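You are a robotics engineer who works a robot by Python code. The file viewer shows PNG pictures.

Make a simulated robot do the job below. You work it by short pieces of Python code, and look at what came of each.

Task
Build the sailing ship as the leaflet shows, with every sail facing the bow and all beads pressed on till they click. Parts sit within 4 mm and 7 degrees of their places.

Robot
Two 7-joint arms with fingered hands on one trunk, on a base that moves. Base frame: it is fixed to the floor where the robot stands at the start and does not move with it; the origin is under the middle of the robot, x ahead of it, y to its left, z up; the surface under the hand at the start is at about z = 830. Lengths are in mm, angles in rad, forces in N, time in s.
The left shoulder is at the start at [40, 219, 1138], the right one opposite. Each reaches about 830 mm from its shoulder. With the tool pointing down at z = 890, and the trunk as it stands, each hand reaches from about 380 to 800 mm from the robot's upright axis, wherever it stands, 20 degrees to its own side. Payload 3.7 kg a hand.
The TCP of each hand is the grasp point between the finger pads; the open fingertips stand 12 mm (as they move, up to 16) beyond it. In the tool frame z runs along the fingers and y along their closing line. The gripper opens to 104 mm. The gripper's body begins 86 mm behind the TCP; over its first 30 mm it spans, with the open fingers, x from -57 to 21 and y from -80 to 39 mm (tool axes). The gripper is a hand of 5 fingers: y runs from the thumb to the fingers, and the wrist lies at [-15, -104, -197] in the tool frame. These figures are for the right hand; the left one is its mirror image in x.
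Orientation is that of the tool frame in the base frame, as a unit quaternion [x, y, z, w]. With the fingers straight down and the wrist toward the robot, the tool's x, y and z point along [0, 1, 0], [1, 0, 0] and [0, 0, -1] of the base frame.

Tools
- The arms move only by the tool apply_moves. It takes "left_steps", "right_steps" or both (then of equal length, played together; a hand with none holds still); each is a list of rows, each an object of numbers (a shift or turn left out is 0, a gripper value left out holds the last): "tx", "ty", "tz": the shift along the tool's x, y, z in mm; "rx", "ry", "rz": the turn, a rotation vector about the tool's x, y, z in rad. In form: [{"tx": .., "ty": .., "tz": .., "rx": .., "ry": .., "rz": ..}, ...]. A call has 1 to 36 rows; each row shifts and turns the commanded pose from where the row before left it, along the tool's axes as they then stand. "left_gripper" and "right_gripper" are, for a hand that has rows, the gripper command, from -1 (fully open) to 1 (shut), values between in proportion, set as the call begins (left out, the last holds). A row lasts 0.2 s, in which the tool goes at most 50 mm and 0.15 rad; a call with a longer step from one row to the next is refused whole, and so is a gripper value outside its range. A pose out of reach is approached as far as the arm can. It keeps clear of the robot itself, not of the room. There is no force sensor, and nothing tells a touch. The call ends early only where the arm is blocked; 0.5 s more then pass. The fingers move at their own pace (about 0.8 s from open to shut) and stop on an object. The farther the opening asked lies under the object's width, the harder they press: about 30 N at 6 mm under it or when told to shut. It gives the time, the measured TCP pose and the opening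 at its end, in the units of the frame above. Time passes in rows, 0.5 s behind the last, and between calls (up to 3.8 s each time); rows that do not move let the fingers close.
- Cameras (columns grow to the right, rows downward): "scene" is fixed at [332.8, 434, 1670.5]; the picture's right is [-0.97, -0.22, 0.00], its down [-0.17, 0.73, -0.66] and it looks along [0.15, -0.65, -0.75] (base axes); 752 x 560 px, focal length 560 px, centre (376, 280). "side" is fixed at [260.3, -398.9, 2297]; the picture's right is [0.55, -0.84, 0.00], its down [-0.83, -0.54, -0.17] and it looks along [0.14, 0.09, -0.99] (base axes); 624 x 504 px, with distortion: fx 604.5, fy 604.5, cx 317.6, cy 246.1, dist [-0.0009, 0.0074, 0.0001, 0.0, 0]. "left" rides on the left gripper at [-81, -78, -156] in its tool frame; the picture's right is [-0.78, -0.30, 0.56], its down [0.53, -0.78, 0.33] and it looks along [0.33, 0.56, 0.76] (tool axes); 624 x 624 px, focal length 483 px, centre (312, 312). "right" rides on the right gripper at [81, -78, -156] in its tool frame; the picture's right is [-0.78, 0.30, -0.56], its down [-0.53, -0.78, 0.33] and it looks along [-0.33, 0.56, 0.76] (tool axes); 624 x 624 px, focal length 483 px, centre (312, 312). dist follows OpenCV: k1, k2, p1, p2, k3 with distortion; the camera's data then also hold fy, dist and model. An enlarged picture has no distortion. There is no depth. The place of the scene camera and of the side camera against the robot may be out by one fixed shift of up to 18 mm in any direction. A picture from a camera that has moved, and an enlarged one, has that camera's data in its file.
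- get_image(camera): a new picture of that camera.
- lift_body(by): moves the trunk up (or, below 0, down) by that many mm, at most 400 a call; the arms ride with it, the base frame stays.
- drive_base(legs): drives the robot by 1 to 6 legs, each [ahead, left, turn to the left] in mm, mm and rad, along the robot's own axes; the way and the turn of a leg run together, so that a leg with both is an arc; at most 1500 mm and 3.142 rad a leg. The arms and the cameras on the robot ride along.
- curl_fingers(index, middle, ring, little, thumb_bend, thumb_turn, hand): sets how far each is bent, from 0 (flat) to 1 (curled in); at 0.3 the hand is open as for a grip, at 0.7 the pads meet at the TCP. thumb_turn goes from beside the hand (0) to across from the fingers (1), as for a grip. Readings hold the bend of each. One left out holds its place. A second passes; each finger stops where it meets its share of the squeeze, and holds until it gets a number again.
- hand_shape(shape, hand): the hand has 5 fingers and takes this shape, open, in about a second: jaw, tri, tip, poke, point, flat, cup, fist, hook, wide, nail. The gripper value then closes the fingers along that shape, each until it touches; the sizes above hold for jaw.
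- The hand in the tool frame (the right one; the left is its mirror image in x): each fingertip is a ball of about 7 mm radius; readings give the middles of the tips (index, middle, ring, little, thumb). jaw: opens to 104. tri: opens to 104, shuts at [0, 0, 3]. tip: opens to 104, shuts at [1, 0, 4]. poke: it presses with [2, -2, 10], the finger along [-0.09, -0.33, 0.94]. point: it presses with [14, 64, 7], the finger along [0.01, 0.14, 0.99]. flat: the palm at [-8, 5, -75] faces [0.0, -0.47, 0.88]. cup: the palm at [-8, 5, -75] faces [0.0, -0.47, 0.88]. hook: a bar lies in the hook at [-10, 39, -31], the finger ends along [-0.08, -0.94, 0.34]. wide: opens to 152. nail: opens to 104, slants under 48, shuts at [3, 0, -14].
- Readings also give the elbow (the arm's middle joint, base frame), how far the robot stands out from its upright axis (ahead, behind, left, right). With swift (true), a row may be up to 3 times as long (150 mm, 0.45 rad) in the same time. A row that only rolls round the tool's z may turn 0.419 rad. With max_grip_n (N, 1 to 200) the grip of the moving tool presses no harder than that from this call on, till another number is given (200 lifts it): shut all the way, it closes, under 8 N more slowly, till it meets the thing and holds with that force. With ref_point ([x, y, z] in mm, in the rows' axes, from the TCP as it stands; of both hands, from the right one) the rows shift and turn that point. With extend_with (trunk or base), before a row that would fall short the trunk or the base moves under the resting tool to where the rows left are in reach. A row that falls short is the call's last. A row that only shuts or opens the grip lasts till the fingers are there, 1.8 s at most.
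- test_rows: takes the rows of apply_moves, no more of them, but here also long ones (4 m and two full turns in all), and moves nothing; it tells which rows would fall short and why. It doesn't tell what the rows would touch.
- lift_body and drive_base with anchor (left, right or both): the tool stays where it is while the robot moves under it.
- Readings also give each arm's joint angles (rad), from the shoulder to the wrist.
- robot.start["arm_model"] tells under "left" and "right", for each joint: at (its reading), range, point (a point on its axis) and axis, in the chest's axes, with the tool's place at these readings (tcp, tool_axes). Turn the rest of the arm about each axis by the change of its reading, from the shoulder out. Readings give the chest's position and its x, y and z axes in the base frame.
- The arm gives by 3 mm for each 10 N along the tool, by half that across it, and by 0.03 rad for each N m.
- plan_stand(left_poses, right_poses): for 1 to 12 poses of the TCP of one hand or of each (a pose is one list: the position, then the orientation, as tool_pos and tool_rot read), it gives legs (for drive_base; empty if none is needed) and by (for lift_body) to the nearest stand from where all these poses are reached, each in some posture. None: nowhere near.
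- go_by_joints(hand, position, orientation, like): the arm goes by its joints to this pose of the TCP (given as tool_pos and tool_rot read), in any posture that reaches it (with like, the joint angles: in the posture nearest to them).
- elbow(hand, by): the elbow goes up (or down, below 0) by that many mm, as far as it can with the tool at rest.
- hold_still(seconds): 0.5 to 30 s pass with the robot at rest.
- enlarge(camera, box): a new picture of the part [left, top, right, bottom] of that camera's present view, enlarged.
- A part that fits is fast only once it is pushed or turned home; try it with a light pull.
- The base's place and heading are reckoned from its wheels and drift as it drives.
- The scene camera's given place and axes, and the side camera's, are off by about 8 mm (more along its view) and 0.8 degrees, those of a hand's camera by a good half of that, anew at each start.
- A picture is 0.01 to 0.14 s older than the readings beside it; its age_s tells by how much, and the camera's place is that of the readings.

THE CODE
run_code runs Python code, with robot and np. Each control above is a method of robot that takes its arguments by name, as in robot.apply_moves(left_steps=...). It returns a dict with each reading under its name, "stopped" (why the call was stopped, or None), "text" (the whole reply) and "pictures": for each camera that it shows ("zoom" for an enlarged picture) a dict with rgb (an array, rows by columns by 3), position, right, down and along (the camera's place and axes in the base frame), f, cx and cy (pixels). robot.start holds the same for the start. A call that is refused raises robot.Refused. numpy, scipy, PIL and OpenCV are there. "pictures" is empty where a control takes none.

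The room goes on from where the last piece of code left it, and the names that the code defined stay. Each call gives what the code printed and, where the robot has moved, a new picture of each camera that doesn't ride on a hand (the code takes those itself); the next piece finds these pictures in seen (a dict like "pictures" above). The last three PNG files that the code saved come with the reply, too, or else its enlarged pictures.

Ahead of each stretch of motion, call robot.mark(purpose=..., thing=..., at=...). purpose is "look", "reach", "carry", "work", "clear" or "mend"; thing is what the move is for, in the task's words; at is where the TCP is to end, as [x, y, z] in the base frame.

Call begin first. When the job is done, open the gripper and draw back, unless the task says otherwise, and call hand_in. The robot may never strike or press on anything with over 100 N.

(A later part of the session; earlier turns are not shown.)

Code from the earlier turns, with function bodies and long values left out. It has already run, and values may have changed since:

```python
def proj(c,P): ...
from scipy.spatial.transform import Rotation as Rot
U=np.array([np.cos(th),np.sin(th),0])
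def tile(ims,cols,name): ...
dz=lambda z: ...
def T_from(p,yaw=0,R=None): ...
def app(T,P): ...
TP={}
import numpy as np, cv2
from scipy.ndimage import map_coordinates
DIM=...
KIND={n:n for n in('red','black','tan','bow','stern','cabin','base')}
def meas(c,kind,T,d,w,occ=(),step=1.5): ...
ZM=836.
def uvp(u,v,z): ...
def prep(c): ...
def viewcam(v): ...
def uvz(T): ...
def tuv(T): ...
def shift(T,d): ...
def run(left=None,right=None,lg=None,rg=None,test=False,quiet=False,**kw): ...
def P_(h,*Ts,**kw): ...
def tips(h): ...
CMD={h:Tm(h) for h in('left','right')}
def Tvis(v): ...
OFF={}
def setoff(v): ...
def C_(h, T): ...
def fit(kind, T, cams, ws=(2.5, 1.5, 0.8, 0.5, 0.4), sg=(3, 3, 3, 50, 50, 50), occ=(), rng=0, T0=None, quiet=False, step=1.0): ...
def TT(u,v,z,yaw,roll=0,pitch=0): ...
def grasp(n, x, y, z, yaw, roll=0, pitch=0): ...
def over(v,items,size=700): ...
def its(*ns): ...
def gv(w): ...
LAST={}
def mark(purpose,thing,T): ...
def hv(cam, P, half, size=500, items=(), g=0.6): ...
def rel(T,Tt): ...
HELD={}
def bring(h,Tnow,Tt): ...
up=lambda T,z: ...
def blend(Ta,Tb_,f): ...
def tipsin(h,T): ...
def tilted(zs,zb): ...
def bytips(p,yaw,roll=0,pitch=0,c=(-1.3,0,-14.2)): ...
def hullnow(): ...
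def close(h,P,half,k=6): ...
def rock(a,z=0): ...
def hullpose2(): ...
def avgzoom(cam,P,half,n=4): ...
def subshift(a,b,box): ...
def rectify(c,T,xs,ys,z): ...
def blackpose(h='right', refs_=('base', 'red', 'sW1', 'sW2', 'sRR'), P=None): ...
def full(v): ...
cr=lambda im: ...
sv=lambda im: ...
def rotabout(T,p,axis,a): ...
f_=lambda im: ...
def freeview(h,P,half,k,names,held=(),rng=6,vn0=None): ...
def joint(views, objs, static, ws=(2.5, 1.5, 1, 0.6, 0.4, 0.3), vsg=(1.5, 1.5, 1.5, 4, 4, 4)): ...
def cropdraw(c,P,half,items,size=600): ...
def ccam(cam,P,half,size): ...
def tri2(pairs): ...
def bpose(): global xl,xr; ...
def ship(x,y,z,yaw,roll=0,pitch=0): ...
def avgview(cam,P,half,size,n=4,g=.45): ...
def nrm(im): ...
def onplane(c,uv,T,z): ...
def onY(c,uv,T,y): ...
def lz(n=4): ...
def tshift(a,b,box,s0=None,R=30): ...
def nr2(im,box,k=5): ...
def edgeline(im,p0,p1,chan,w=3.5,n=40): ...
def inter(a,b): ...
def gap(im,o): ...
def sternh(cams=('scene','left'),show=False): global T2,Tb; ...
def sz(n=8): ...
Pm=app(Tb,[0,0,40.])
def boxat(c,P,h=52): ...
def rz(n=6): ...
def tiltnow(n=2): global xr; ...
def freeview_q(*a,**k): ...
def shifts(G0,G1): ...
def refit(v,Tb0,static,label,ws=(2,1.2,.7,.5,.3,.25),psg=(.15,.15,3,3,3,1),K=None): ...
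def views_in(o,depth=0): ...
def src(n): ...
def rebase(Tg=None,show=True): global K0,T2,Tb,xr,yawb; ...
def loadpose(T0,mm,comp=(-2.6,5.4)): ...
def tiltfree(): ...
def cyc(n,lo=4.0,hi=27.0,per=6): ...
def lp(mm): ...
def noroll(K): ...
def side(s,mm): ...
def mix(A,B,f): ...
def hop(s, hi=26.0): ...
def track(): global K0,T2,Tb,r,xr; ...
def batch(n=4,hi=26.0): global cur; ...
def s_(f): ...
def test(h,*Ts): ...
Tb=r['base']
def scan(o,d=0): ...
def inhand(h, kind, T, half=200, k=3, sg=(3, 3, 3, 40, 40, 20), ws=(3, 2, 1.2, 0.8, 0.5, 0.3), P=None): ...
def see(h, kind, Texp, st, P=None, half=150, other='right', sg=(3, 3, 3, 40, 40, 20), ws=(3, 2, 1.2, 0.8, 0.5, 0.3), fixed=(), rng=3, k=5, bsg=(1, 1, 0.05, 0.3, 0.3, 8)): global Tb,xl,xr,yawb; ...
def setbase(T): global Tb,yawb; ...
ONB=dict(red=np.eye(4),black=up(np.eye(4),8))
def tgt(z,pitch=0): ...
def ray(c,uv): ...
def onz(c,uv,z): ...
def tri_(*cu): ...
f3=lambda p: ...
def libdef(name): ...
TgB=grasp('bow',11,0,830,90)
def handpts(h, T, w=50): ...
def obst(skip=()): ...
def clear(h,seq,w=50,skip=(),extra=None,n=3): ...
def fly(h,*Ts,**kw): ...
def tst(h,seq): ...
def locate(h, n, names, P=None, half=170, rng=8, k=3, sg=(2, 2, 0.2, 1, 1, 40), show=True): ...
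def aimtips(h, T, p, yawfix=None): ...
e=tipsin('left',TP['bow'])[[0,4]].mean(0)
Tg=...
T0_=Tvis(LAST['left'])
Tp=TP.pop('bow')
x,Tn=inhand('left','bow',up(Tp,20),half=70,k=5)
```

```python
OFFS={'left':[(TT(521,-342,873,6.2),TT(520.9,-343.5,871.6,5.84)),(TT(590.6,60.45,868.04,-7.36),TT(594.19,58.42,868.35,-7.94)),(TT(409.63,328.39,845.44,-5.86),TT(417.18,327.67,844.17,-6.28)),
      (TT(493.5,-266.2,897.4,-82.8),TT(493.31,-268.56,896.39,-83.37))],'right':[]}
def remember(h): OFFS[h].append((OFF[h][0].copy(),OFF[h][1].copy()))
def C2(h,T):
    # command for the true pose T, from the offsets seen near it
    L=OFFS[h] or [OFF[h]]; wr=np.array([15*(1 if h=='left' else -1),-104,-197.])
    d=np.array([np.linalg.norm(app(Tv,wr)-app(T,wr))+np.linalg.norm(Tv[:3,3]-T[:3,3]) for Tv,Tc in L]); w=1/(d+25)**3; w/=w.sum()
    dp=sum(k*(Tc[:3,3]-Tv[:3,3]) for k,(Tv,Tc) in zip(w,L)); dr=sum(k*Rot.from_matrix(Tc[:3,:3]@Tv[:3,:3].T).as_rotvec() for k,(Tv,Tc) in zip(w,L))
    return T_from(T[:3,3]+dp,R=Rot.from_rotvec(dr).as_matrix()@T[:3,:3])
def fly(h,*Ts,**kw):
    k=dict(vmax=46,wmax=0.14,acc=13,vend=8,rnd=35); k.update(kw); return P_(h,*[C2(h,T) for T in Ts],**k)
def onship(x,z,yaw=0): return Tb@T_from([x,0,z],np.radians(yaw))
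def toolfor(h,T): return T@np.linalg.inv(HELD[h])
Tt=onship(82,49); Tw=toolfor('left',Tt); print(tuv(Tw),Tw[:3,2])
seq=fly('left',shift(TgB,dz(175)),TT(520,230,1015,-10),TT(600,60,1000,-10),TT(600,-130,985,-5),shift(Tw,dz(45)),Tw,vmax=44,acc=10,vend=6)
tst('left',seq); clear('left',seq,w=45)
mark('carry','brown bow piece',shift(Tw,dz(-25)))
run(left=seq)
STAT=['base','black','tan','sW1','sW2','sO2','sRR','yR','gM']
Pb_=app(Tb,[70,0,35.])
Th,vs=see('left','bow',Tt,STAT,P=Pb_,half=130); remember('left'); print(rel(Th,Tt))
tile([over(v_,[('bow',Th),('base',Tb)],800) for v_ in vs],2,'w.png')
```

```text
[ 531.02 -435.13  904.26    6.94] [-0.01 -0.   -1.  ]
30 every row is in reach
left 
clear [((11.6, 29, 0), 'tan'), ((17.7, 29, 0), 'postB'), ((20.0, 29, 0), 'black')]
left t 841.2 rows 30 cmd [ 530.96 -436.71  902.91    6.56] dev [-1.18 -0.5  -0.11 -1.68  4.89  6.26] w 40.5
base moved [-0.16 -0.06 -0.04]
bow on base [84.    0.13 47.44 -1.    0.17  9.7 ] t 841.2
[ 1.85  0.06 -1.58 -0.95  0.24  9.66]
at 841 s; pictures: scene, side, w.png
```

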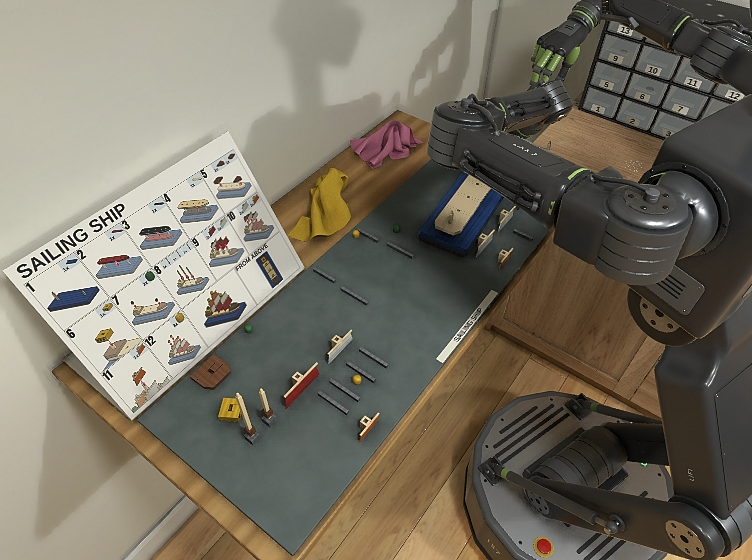

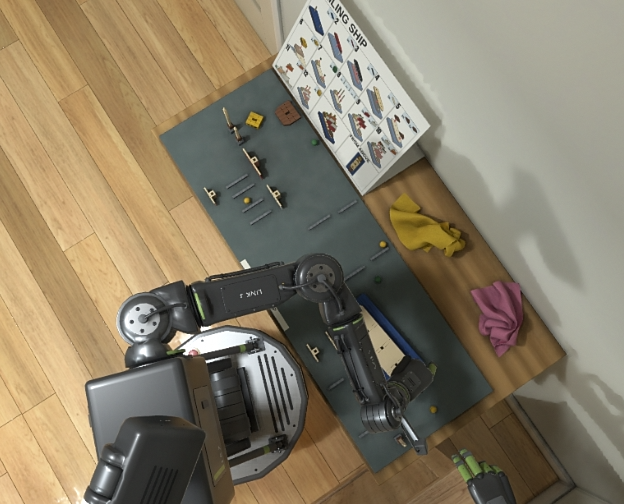

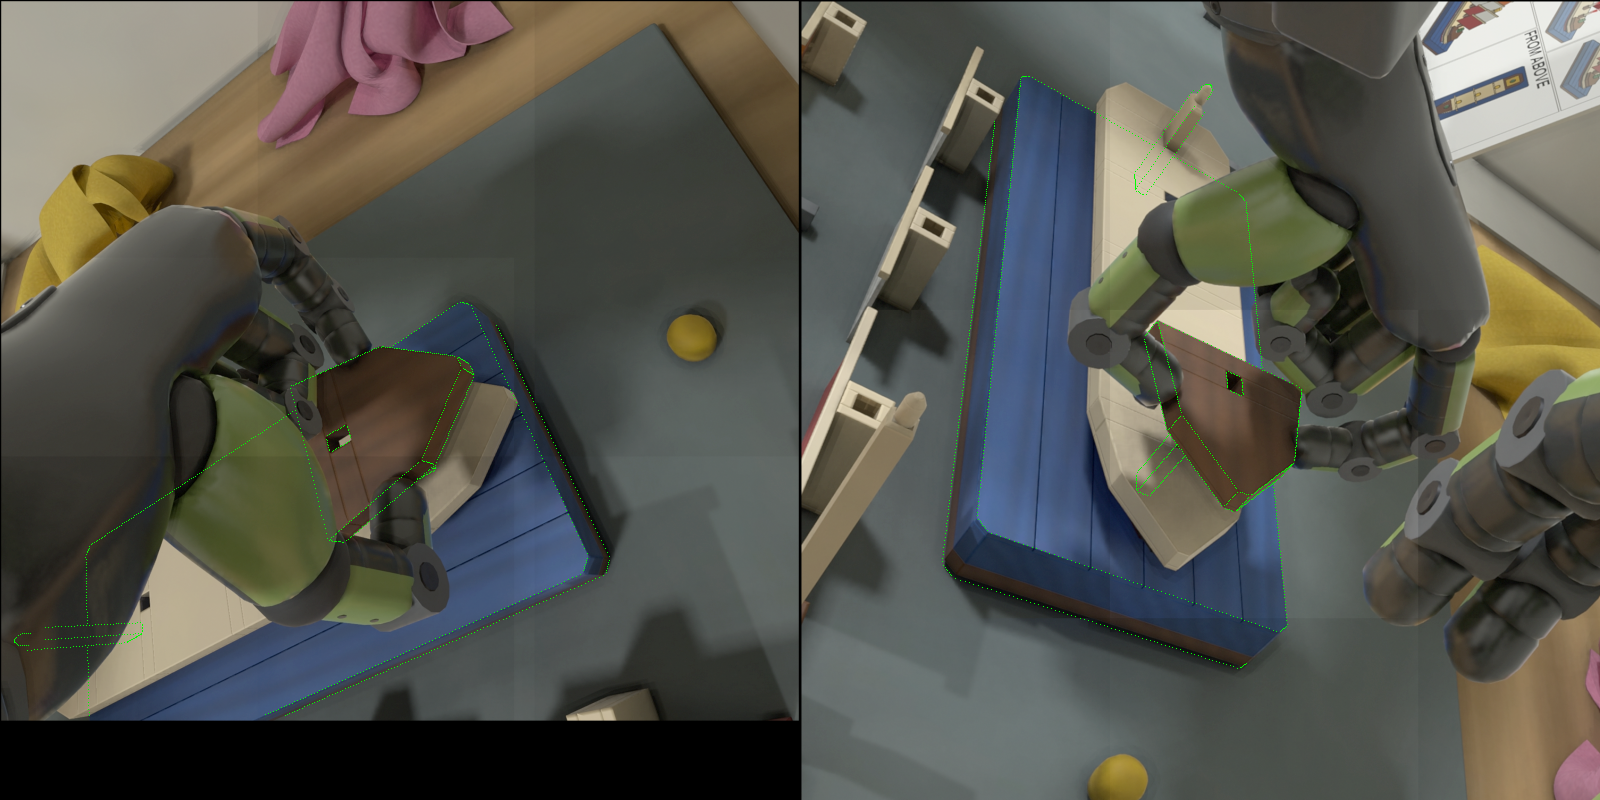

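```python
def step(h,kind,Th,Tt,st,P,half=130,fr=0.7,vmax=4,lead=True,**kw):
    Tg_=blend(Th,Tt,fr); Tg_[:3,3]=Tt[:3,3]; Tc=bring(h,Th,Tg_); d=CMD[h][2,3]-Tc[2,3]
    way=[shift(Tc,dz(d*0.7)),Tc] if lead and d>4 else [Tc]
    run(**{h:P_(h,*way,vmax=vmax,acc=3.5,vend=3,rnd=1.5)})
    return see(h,kind,Tt,st,P=P,half=half,**kw)
Th,vs=step('left','bow',Th,onship(82,36.5),STAT,Pb_)
a=rel(Th,onship(82,36.5))
if np.abs(a[:2]).max()<0.9 and abs(a[2])<2:
    Th,vs=step('left','bow',Th,onship(82,24.6),STAT,Pb_)
tile([over(v_,[('bow',Th),('base',Tb)],700) for v_ in vs],2,'w.png')
```

```text
left t 842.4 rows 4 cmd [ 530.52 -434.73  891.96    6.17] dev [-1.21  1.35 -0.06 -1.63  5.6  13.06] w 40.5
base moved [-0.05 -0.    0.05]
bow on base [80.94 -0.22 36.91 -2.44 -1.3   9.13] t 842.4
at 842 s; pictures: scene, side, w.png
```

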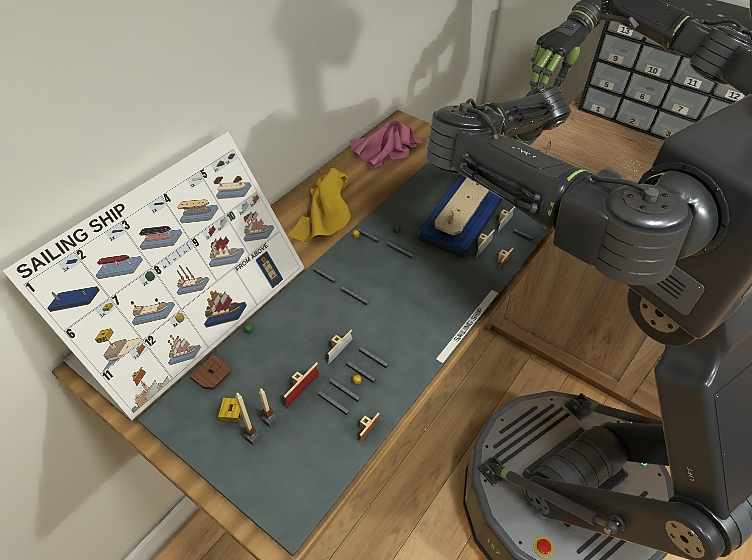

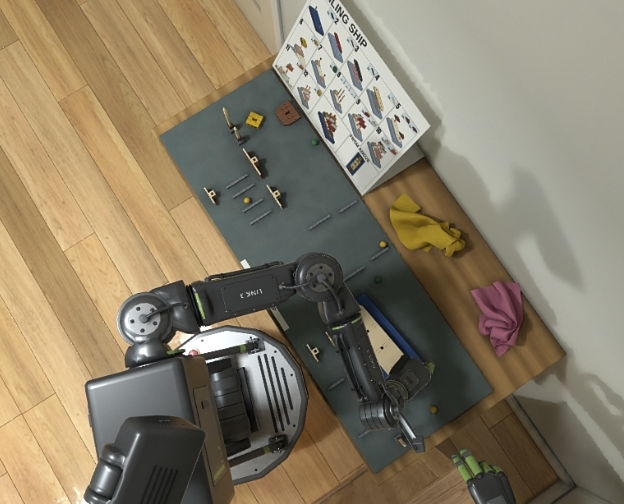

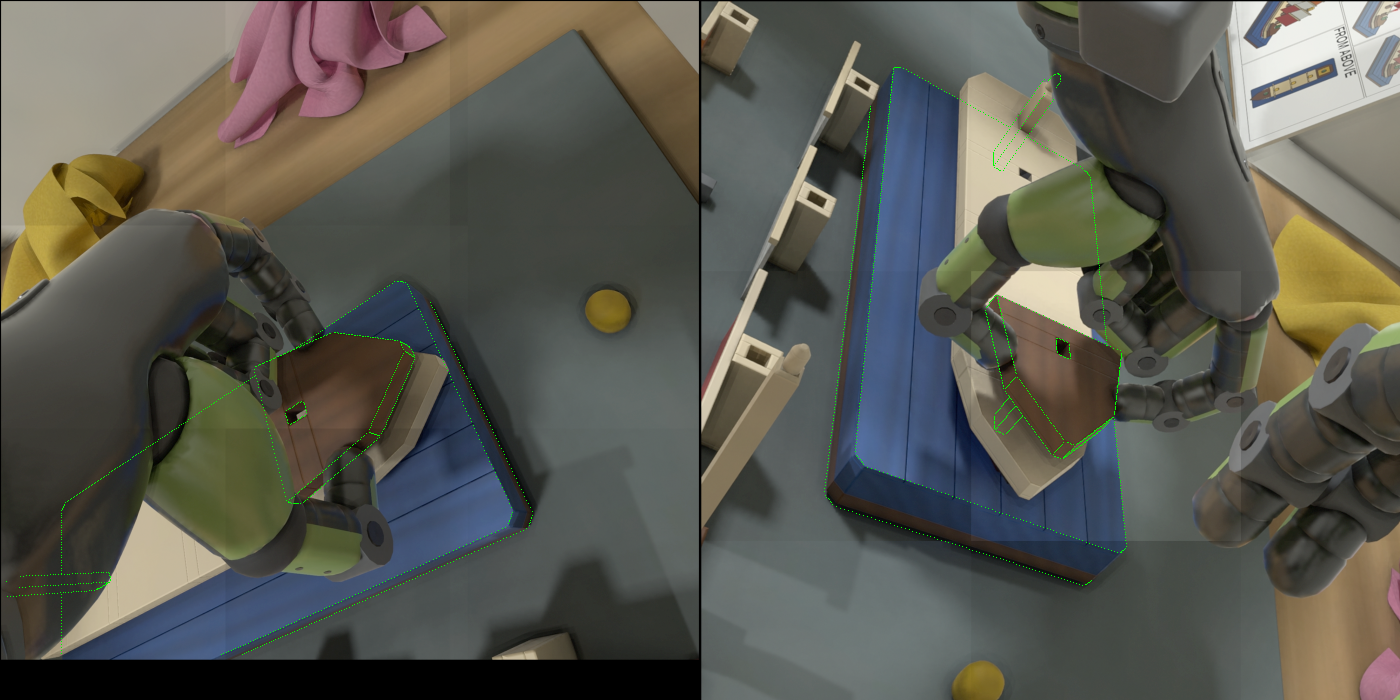

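```python
Th,vs=step('left','bow',Th,onship(81.7,30.5),STAT,Pb_,vmax=3)
a=rel(Th,onship(82,30.5))
if np.abs(a[:2]).max()<0.9 and np.abs(a[3:5]).max()<70:
    Th,vs=step('left','bow',Th,onship(82,24.4),STAT,Pb_,vmax=3)
tile([over(v_,[('bow',Th),('base',Tb)],700) for v_ in vs],2,'w.png')
```

```text
left t 843.4 rows 3 cmd [ 530.76 -435.45  885.54    5.8 ] dev [-0.55  1.26  0.86 -0.    7.89 10.63] w 40.5
base moved [-0.01  0.01  0.2 ]
bow on base [81.55  0.29 30.84 -1.95  4.69  0.34] t 843.4
left t 844.3 rows 3 cmd [ 530.53 -435.96  879.14    5.79] dev [-0.95  0.95 -0.54  3.09  9.65 10.86] w 40.5
base moved [ 0.01  0.   -0.09]
bow on base [82.07 -0.29 25.08 -2.34  5.86  0.28] t 844.3
at 844 s; pictures: scene, side, w.png
```

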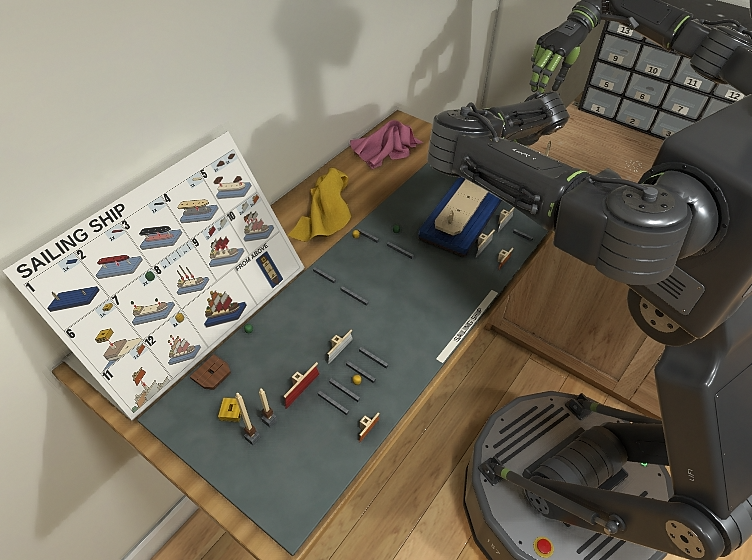

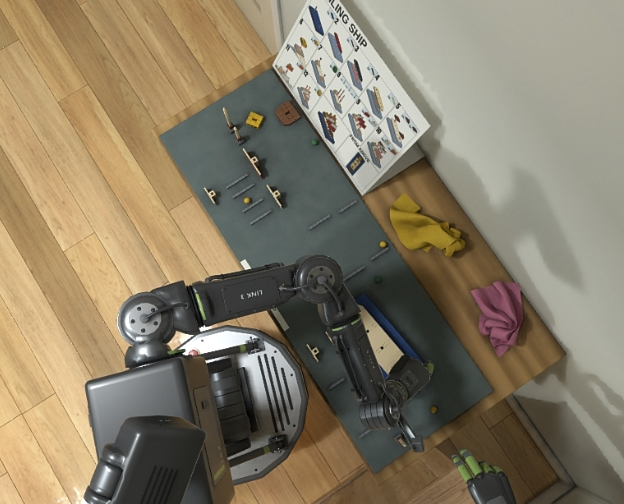

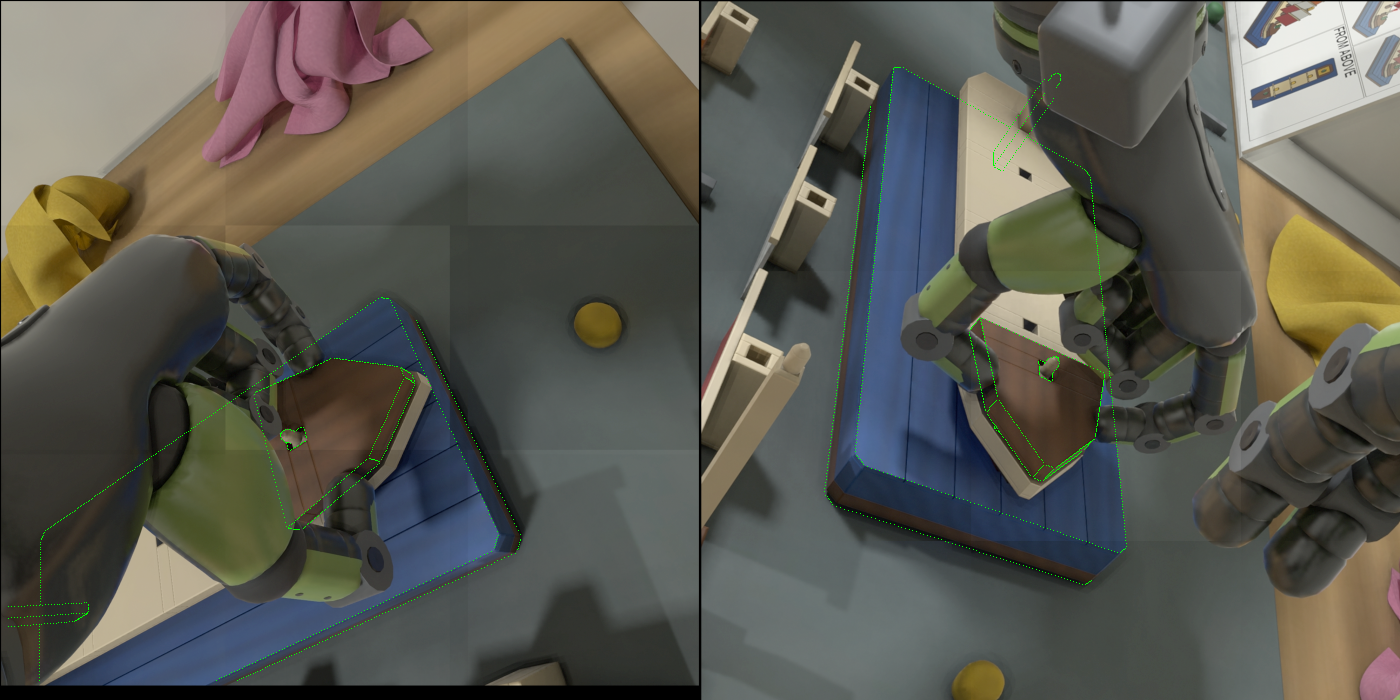

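```python
T0_=Tvis(LAST['left']); HELD.pop('left',None); ONB['bow']=T_from([82,0,24],0); setbase(Tb)
mark('clear','brown bow piece',shift(CMD['left'],dz(40)))
run(left=[CMD['left']],lg=gv(50)); print(tips('left')[[0,4]])
run(left=[shift(CMD['left'],dz(z)) for z in(8,22,36)])
TgS=grasp('stern',-17,1,850,0); print(tuv(TgS))
seq=fly('left',shift(T0_,dz(85)),TT(600,-130,985,0),TT(615,80,975,0),shift(TgS,dz(130)+np.array(uvp(-5,-50,0))),shift(TgS,dz(75)),shift(TgS,dz(27)),rnd=25)
tst('left',seq); clear('left',seq[3:],w=78,n=5)
mark('reach','brown stern piece',TgS)
run(left=seq,lg=gv(78),max_grip_n=30); print(tips('left')[[0,4]])
x=locate('left','stern',['stern','gL','sRL','sWL','yM','cabin'],half=190); remember('left')
xr=freeview_q('right',Pm,150,5,STAT+['bow'],rng=2,vn0=LAST['right']['vn']); LAST['right']=xr
print('bow',rel(fit('bow',TP['bow'],[viewcam(xr)],sg=(.4,.4,2,20,20,50),quiet=True),Tb))
```

```text
left t 845.6 rows 1 cmd [ 530.53 -435.96  879.14    5.79] dev [-1.18  0.74 -0.34  3.09  9.65 10.86] w 50.8
[[ -1.5  33.5 -11.1]
 [ -1.1 -33.2 -13. ]]
left t 846.7 rows 3 cmd [ 530.53 -435.96  915.14    5.79] dev [-2.1   2.08 -0.04  1.36 10.66 10.86] w 50.8
[643.69 275.85 850.     1.23]
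23 every row is in reach
left 
clear [((5.0, 19, 2), 'leaflet'), ((25.9, 19, 1), 'cabin'), ((27.5, 19, 0), 'stern'), ((35.3, 19, 17), 'mA'), ((45.2, 19, 5), 'mB')]
left t 852.5 rows 23 cmd [648.46 274.35 876.61   0.72] dev [-6.29  2.26 -1.41 -0.64  2.85  6.2 ] w 78.7
[[ -0.3  47.3   4.5]
 [  0.1 -47.8   2.8]]
  left vn [-0.71 -0.77  2.32 -0.67  3.19 -2.25] n 371 mad 0.022
stern shift [ 0.   -0.02  0.01 -0.03]
tool [643.1  277.2  874.99   1.19] tips in stern [[29.7, 2.0, 33.1], [-65.4, 2.5, 35.0]]
bow [82.11  0.01 24.11  3.19 -0.51  5.23]
at 852 s; pictures: scene, side, w.png
```

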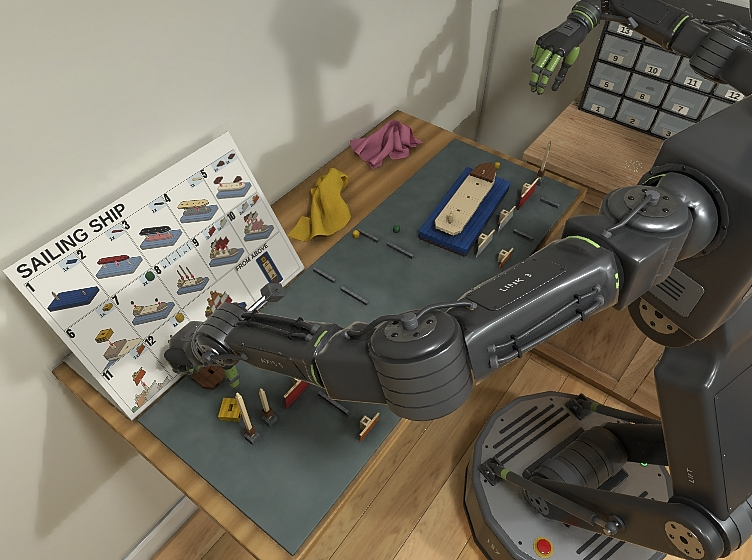

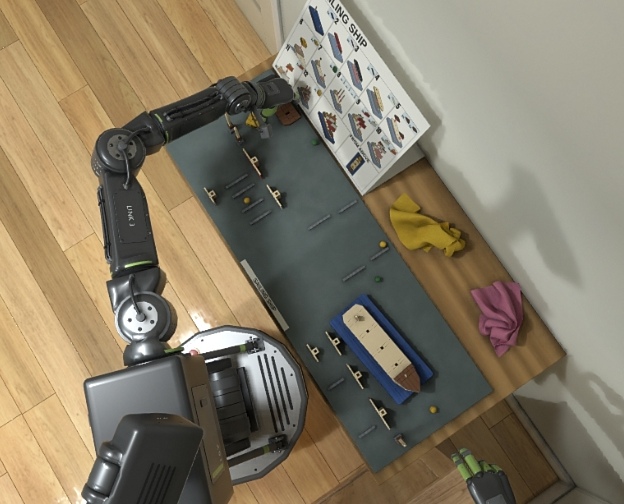

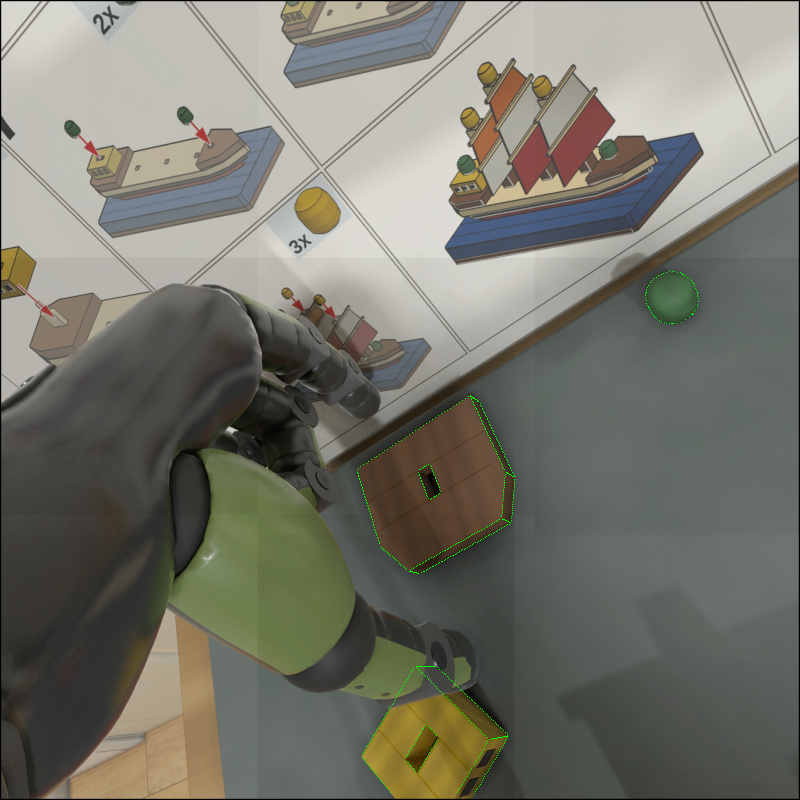

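```python
c=viewcam(x); sc_=x['rgb'].shape[1]/800
def onz(c,uv,z): o,d=ray(c,uv); return o+d*(z-o[2])/d[2]
# profile across the mat's edge, at two places
for v0 in(215,255):
    us=np.arange(685,715,0.25); P=np.array([uvp(u,v0,ZM) for u in us]); q=proj(c,P); col=np.stack([map_coordinates(c['rgb'][...,k].astype(float),[q[:,1],q[:,0]],order=1) for k in range(3)],1)
    g=np.linalg.norm(np.gradient(col,axis=0),axis=1); pk=[us[i] for i in range(1,len(g)-1) if g[i]>g[i-1] and g[i]>=g[i+1] and g[i]>3]; print(v0,pk)
print('cam',f3(c['position']))
tile([hv('right',uvp(665,275,875),75,800),hv('side',uvp(665,275,875),70,800)],2,'w.png')
```

```text
215 [np.float64(691.5), np.float64(692.5), np.float64(697.0), np.float64(698.25), np.float64(700.75), np.float64(705.75), np.float64(706.25)]
255 [np.float64(688.5), np.float64(689.5), np.float64(692.25), np.float64(692.75), np.float64(697.25), np.float64(698.5), np.float64(699.5), np.float64(705.75), np.float64(706.5)]
cam [ 562.3  190.1 1036.6]
at 852 s; pictures: w.png
```

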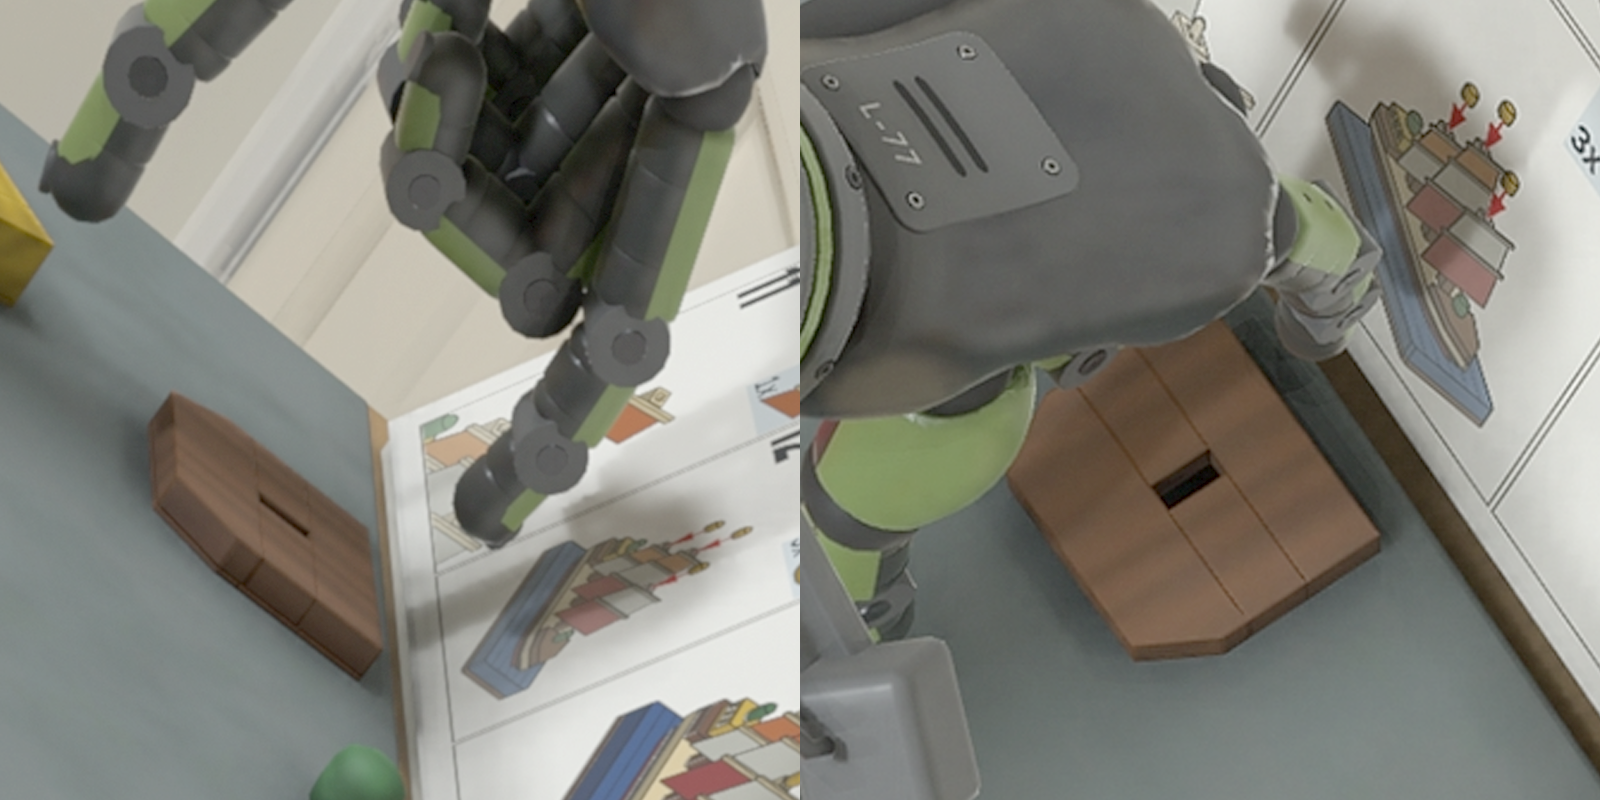

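```python
Ts_=TP['stern']; Tv=Tvis(LAST['left']); pi_=app(Tv,tips('left')[0])
def cmdof(h,T): return T@np.linalg.inv(Tvis(LAST[h]))@CMD[h]
Tq=shift(rotabout(Tv,pi_,[0,0,1],np.radians(20)),app(Ts_,[30.6,9,9.2])-pi_)
clear('left',[Tq],w=78,skip=['stern'])
Tc=C_('left',Tq)
mark('reach','brown stern piece',Tc)
run(left=P_('left',shift(Tc,dz(12)),shift(Tc,dz(9)),vmax=12,wmax=.12,acc=7,vend=5,rnd=3))
x=locate('left','stern',['stern','gL','sRL','cabin'],half=190,rng=3,show=False)
e=tipsin('left',Ts_)[0]; Tc=shift(CMD['left'],Ts_[:3,:3]@(np.array([30.4,9,8.9])-e))
run(left=P_('left',Tc,vmax=4,acc=4,vend=3))
x=locate('left','stern',['stern','gL','sRL','cabin'],half=190,rng=3,show=False)
tile([over(x,its('stern','cabin'),700),hv('right',uvp(665,275,860),60,700)],2,'w.png')
```

```text
clear [((-3.4, 0, 2), 'leaflet'), ((30.2, 0, 1), 'cabin'), ((36.2, 0, 17), 'mA')]
left t 853.8 rows 5 cmd [652.26 265.2  861.75  20.72] dev [-8.53  2.05 -1.15 -2.23  4.8   6.17] w 78.7
  left vn [ 0.87 -1.07  0.46  2.02  0.86 -3.45] n 340 mad 0.025
stern shift [-0.   -0.02  0.    0.37]
tool [646.3  266.83 861.07  21.11] tips in stern [[30.0, 7.7, 19.1], [-59.6, -24.2, 21.1]]
left t 854.9 rows 4 cmd [652.64 266.48 851.53  20.72] dev [-7.5   2.04 -0.13 -1.16  2.18  3.35] w 78.7
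  left vn [-0.26 -0.81  0.78 -1.04  0.6  -2.55] n 333 mad 0.026
stern shift [ 0.01 -0.01  0.   -0.09]
tool [646.51 268.62 851.57  21.06] tips in stern [[30.2, 9.5, 9.5], [-59.4, -22.4, 11.7]]
at 855 s; pictures: scene, side, w.png
```

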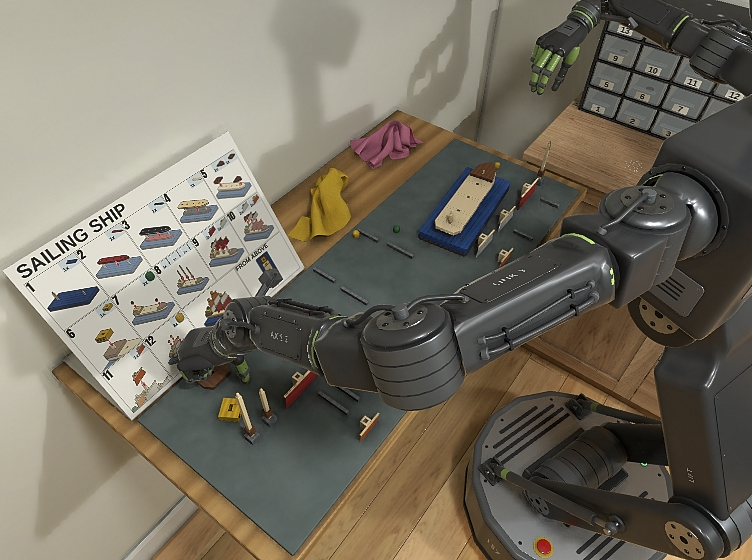

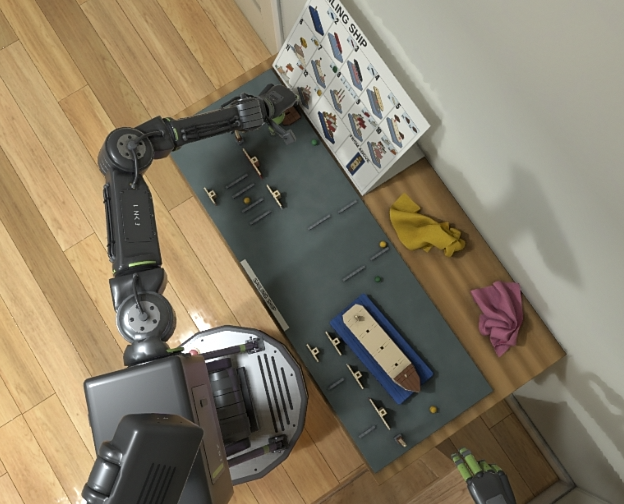

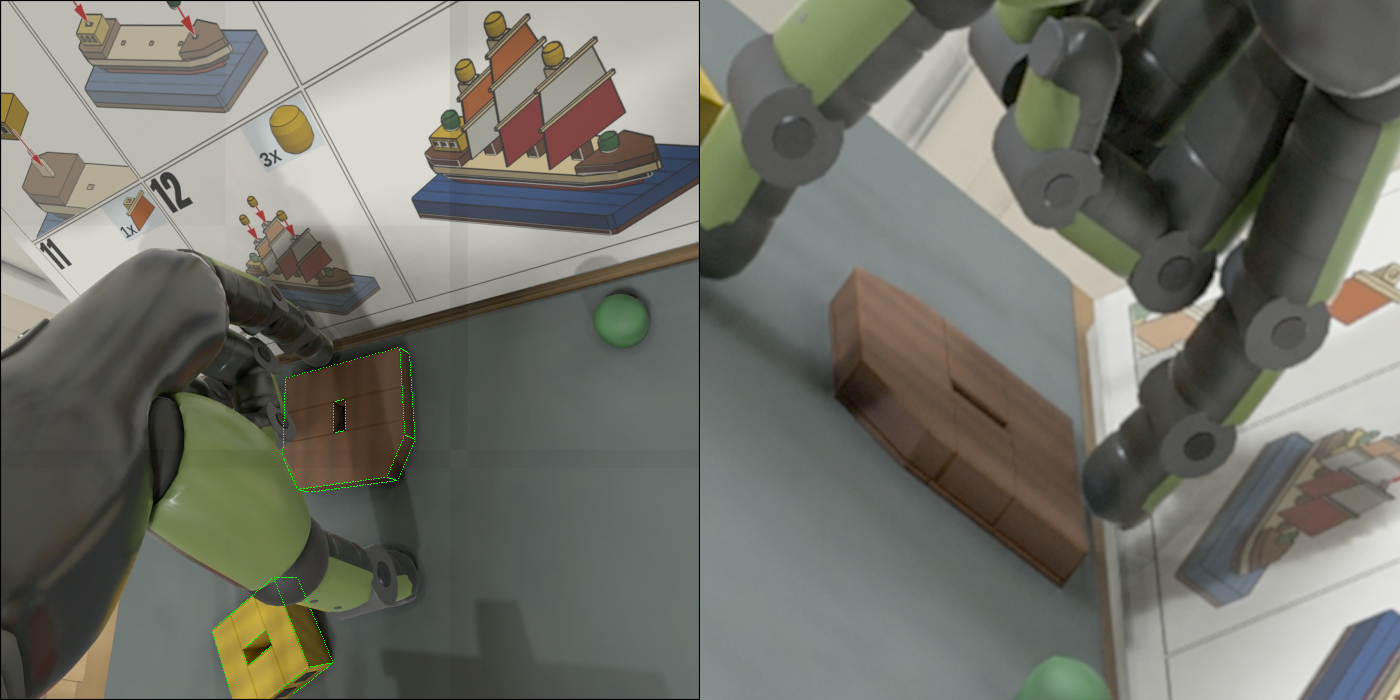

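```python
Tc=shift(CMD['left'],np.array(uvp(-26,-10,0))+dz(-1.2))
mark('work','brown stern piece',Tc)
run(left=P_('left',shift(CMD['left'],dz(-1.2)+np.array(uvp(-1.5,-.5,0))),Tc,vmax=7,acc=3,vend=3,rnd=1))
Tp=TP.pop('stern'); Te_=shift(Tp,uvp(-22,-8,0))
x=freeview('left',Te_[:3,3],190,3,['gL','cabin','sRL','mA','mB','kmA','kmB'],[('stern',Te_)],rng=3,vn0=x['vn']); LAST['left']=x; setoff(x)
best=None
for a in(-.2,-.1,0,.1,.2):
    T=fit('stern',Te_@T_from([0,0,0],a),[viewcam(x)],ws=(4,3,2,1.2,.6,.3),sg=(6,6,.2,1,1,200),rng=5,quiet=True); n=len(meas(prep(viewcam(x)),'stern',T,DIM,0.3)[0])
    if best is None or n>best[0]: best=(n,T)
TP['stern']=best[1]; print(best[0],uvz(TP['stern']),tipsin('left',TP['stern'])[[0,4]])
tile([over(x,its('stern','cabin','gL'),700),hv('side',uvp(640,265,850),90,700,its('stern','cabin'))],2,'w.png')
```

```text
left t 856.7 rows 6 cmd [626.64 256.48 850.33  20.72] dev [-6.48  0.53 -0.73 -1.16  2.18  3.35] w 78.8
  left vn [-0.13 -0.72  1.52 -2.82  0.37 -2.7 ] n 113 mad 0.025
127 [636.15 267.5  837.28   7.49] [[ 28.58   3.22   7.69]
 [-63.9  -18.88   9.98]]
at 857 s; pictures: scene, side, w.png
```

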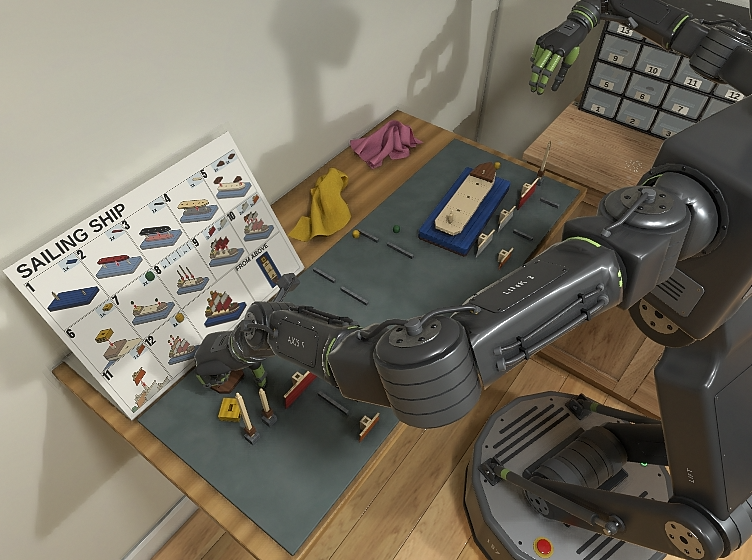

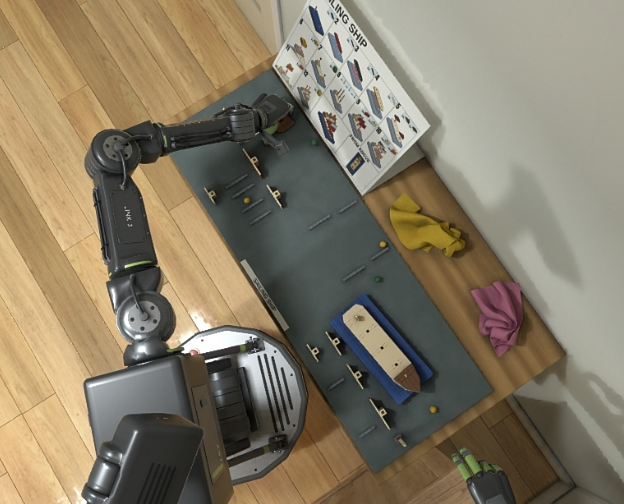

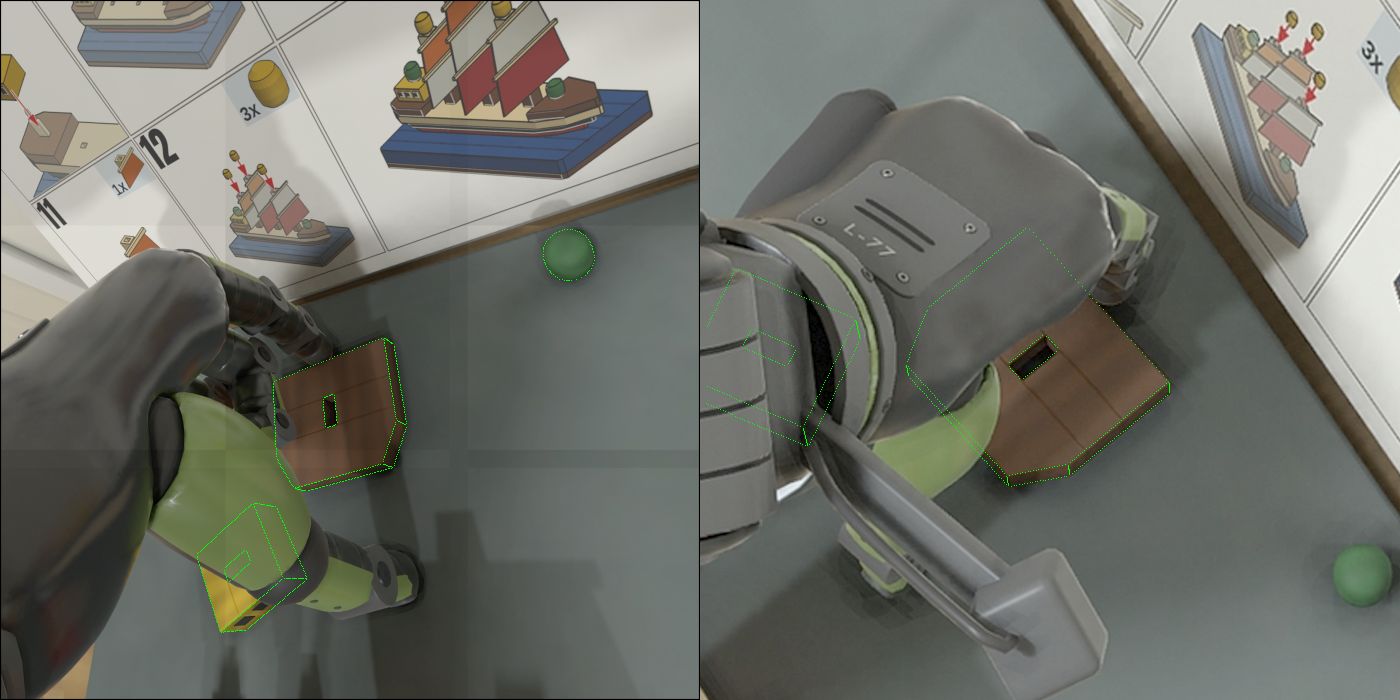

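```python
Ts_=TP['stern']
TgS=grasp('stern',-1.5,2,833,0); clear('left',[TgS],w=52,skip=['stern'],n=5)
mark('reach','brown stern piece',TgS)
run(left=[shift(CMD['left'],dz(z)+k*U) for z,k in((4,2),(10,4))])
run(left=P_('left',C_('left',shift(TgS,dz(24))),C_('left',shift(TgS,dz(13))),vmax=12,wmax=.1,acc=6,vend=4,rnd=5),lg=gv(52)); print(tips('left')[[0,4]])
x=locate('left','stern',['stern','gL','cabin','sRL'],half=190,rng=4,show=False); remember('left')
e=tipsin('left',TP['stern'])[[0,4]]
if e[:,2].min()>16 and abs(e[:,0].mean()+2)<4 and 60<e[0,0]-e[1,0]<72:
    Tg=aimtips('left',TP['stern'],[-2,2,5.3])
    run(left=P_('left',shift(Tg,dz(11)),Tg,vmax=5,acc=4,vend=2.5,rnd=2)); print(tips('left')[[0,4]])
x=locate('left','stern',['stern','gL','cabin','sRL'],half=190,rng=3)
```

```text
clear [((6.9, 0, 2), 'leaflet'), ((9.3, 0, 18), 'mA'), ((11.0, 0, 5), 'cabin'), ((16.9, 0, 17), 'mB'), ((42.9, 0, 6), 'sRL')]
left t 857.6 rows 2 cmd [630.64 256.48 860.33  20.72] dev [-6.4   1.43  0.07 -1.16  2.18  3.35] w 78.7
left t 859.3 rows 6 cmd [641.16 268.13 846.58   7.04] dev [-6.42  1.97 -0.98 -1.18  5.53 10.73] w 52.7
[[  0.2  32.8 -10.4]
 [  0.2 -34.1 -11.3]]
  left vn [-0.01 -0.51  0.08 -1.22  2.72 -2.72] n 300 mad 0.027
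stern shift [-0.05 -0.    0.03 -0.11]
tool [635.47 270.03 845.66   7.81] tips in stern [[32.5, 3.0, 18.8], [-34.4, 2.6, 19.6]]
left t 860.6 rows 5 cmd [640.22 267.21 832.68   7.04] dev [-8.06  2.31  2.32 -0.44  2.8  13.53] w 53.1
[[  0.2  32.8 -10.4]
 [  0.3 -35.4 -10.8]]
  left vn [ 0.29 -0.18  0.48 -1.56  2.31 -0.46] n 279 mad 0.023
stern shift [-0.02 -0.01  0.02 -0.15]
tool [633.83 269.56 835.74   7.93] tips in stern [[30.8, 2.8, 8.9], [-37.4, 2.4, 9.1]]
at 861 s; pictures: scene, side, w.png
```

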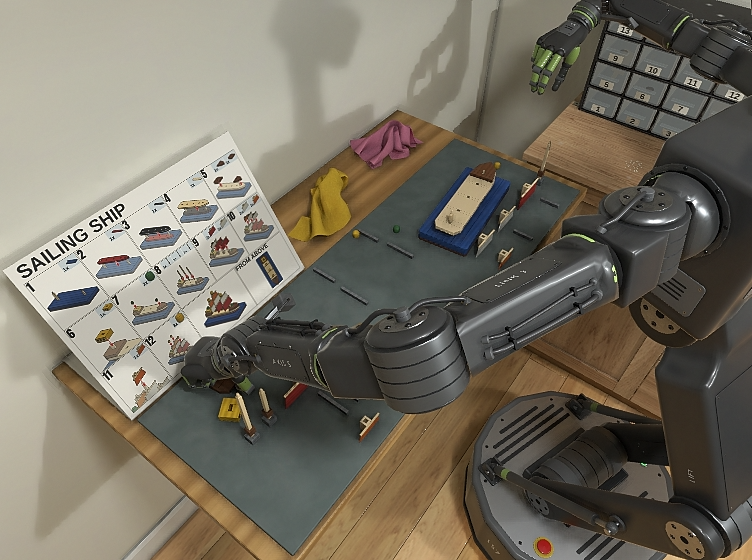

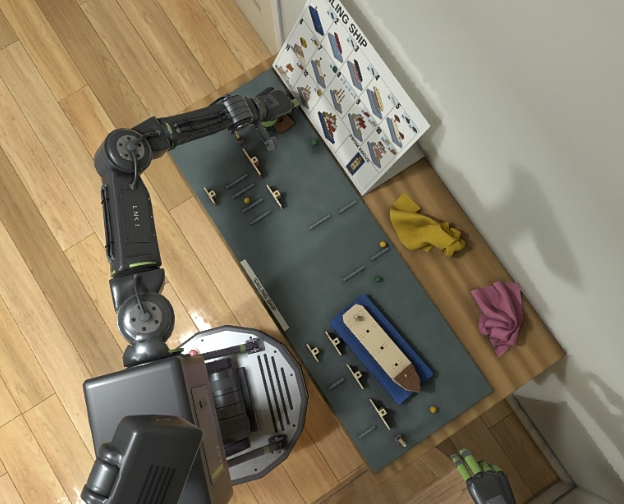

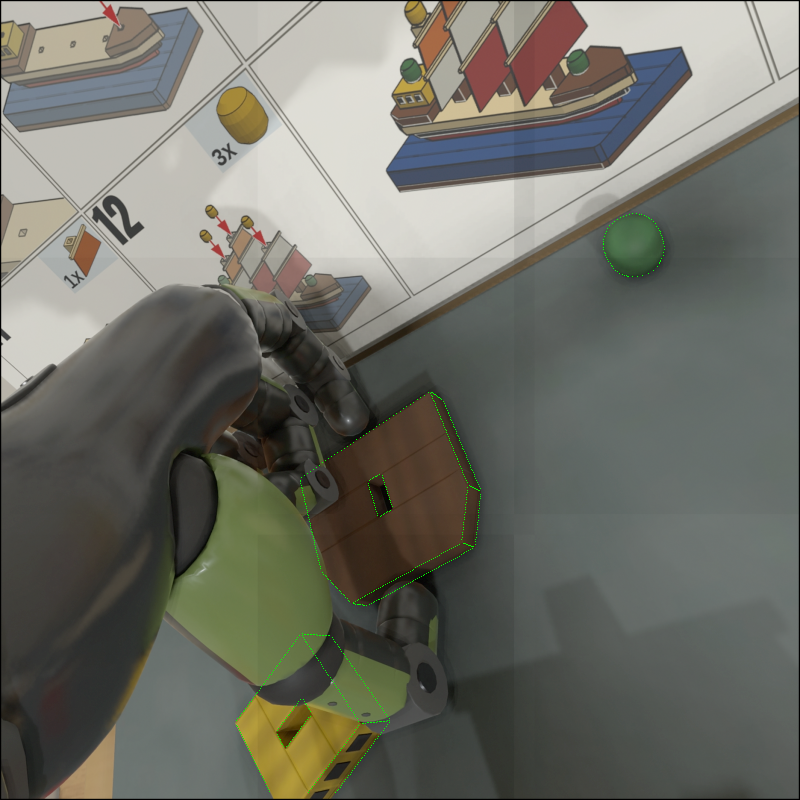

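```python
run(left=[shift(CMD['left'],dz(-1.5)),shift(CMD['left'],dz(-1.5))],lg=1,max_grip_n=6); print(tips('left')[[0,4]])
mark('carry','brown stern piece',ship(-92,2,20,0))
T0_=Tvis(LAST['left'])
run(left=[shift(CMD['left'],dz(z)) for z in(5,12,20,25)]); print(tips('left')[[0,4]])
Tp=TP.pop('stern'); HELD['left']=np.linalg.inv(shift(T0_,dz(-3.5)))@Tp
x,Tn=inhand('left','stern',up(Tp,20),half=70,k=5)
tile([over(x,[('stern',Tn)],700),hv('right',Tn[:3,3]+dz(15),60,700,[('stern',Tn)])],2,'w.png')
```

```text
left t 861.5 rows 2 cmd [640.22 267.21 831.18   7.04] dev [-7.31  1.33  2.02  0.3   0.07 13.53] w 43.7
[[ -1.5  30.6 -13.3]
 [ -0.5 -30.1 -13.7]]
left t 862.7 rows 4 cmd [640.22 267.21 856.18   7.04] dev [-7.83  2.52 -1.28 -1.18  5.53 10.73] w 43.4
[[ -1.1  28.8 -14.3]
 [ -1.7 -29.1 -14.6]]
fit stern d [  1.72  -0.35   0.46 -10.75   4.06  16.81] sd [0.4  0.27 0.6  7.98 9.61 5.25] n [196] mad [0.021]
held [-2.74  3.68 -5.53] tips in part [[25.1, 1.3, 9.0], [-32.8, 1.2, 8.8]]
at 863 s; pictures: scene, side, w.png
```

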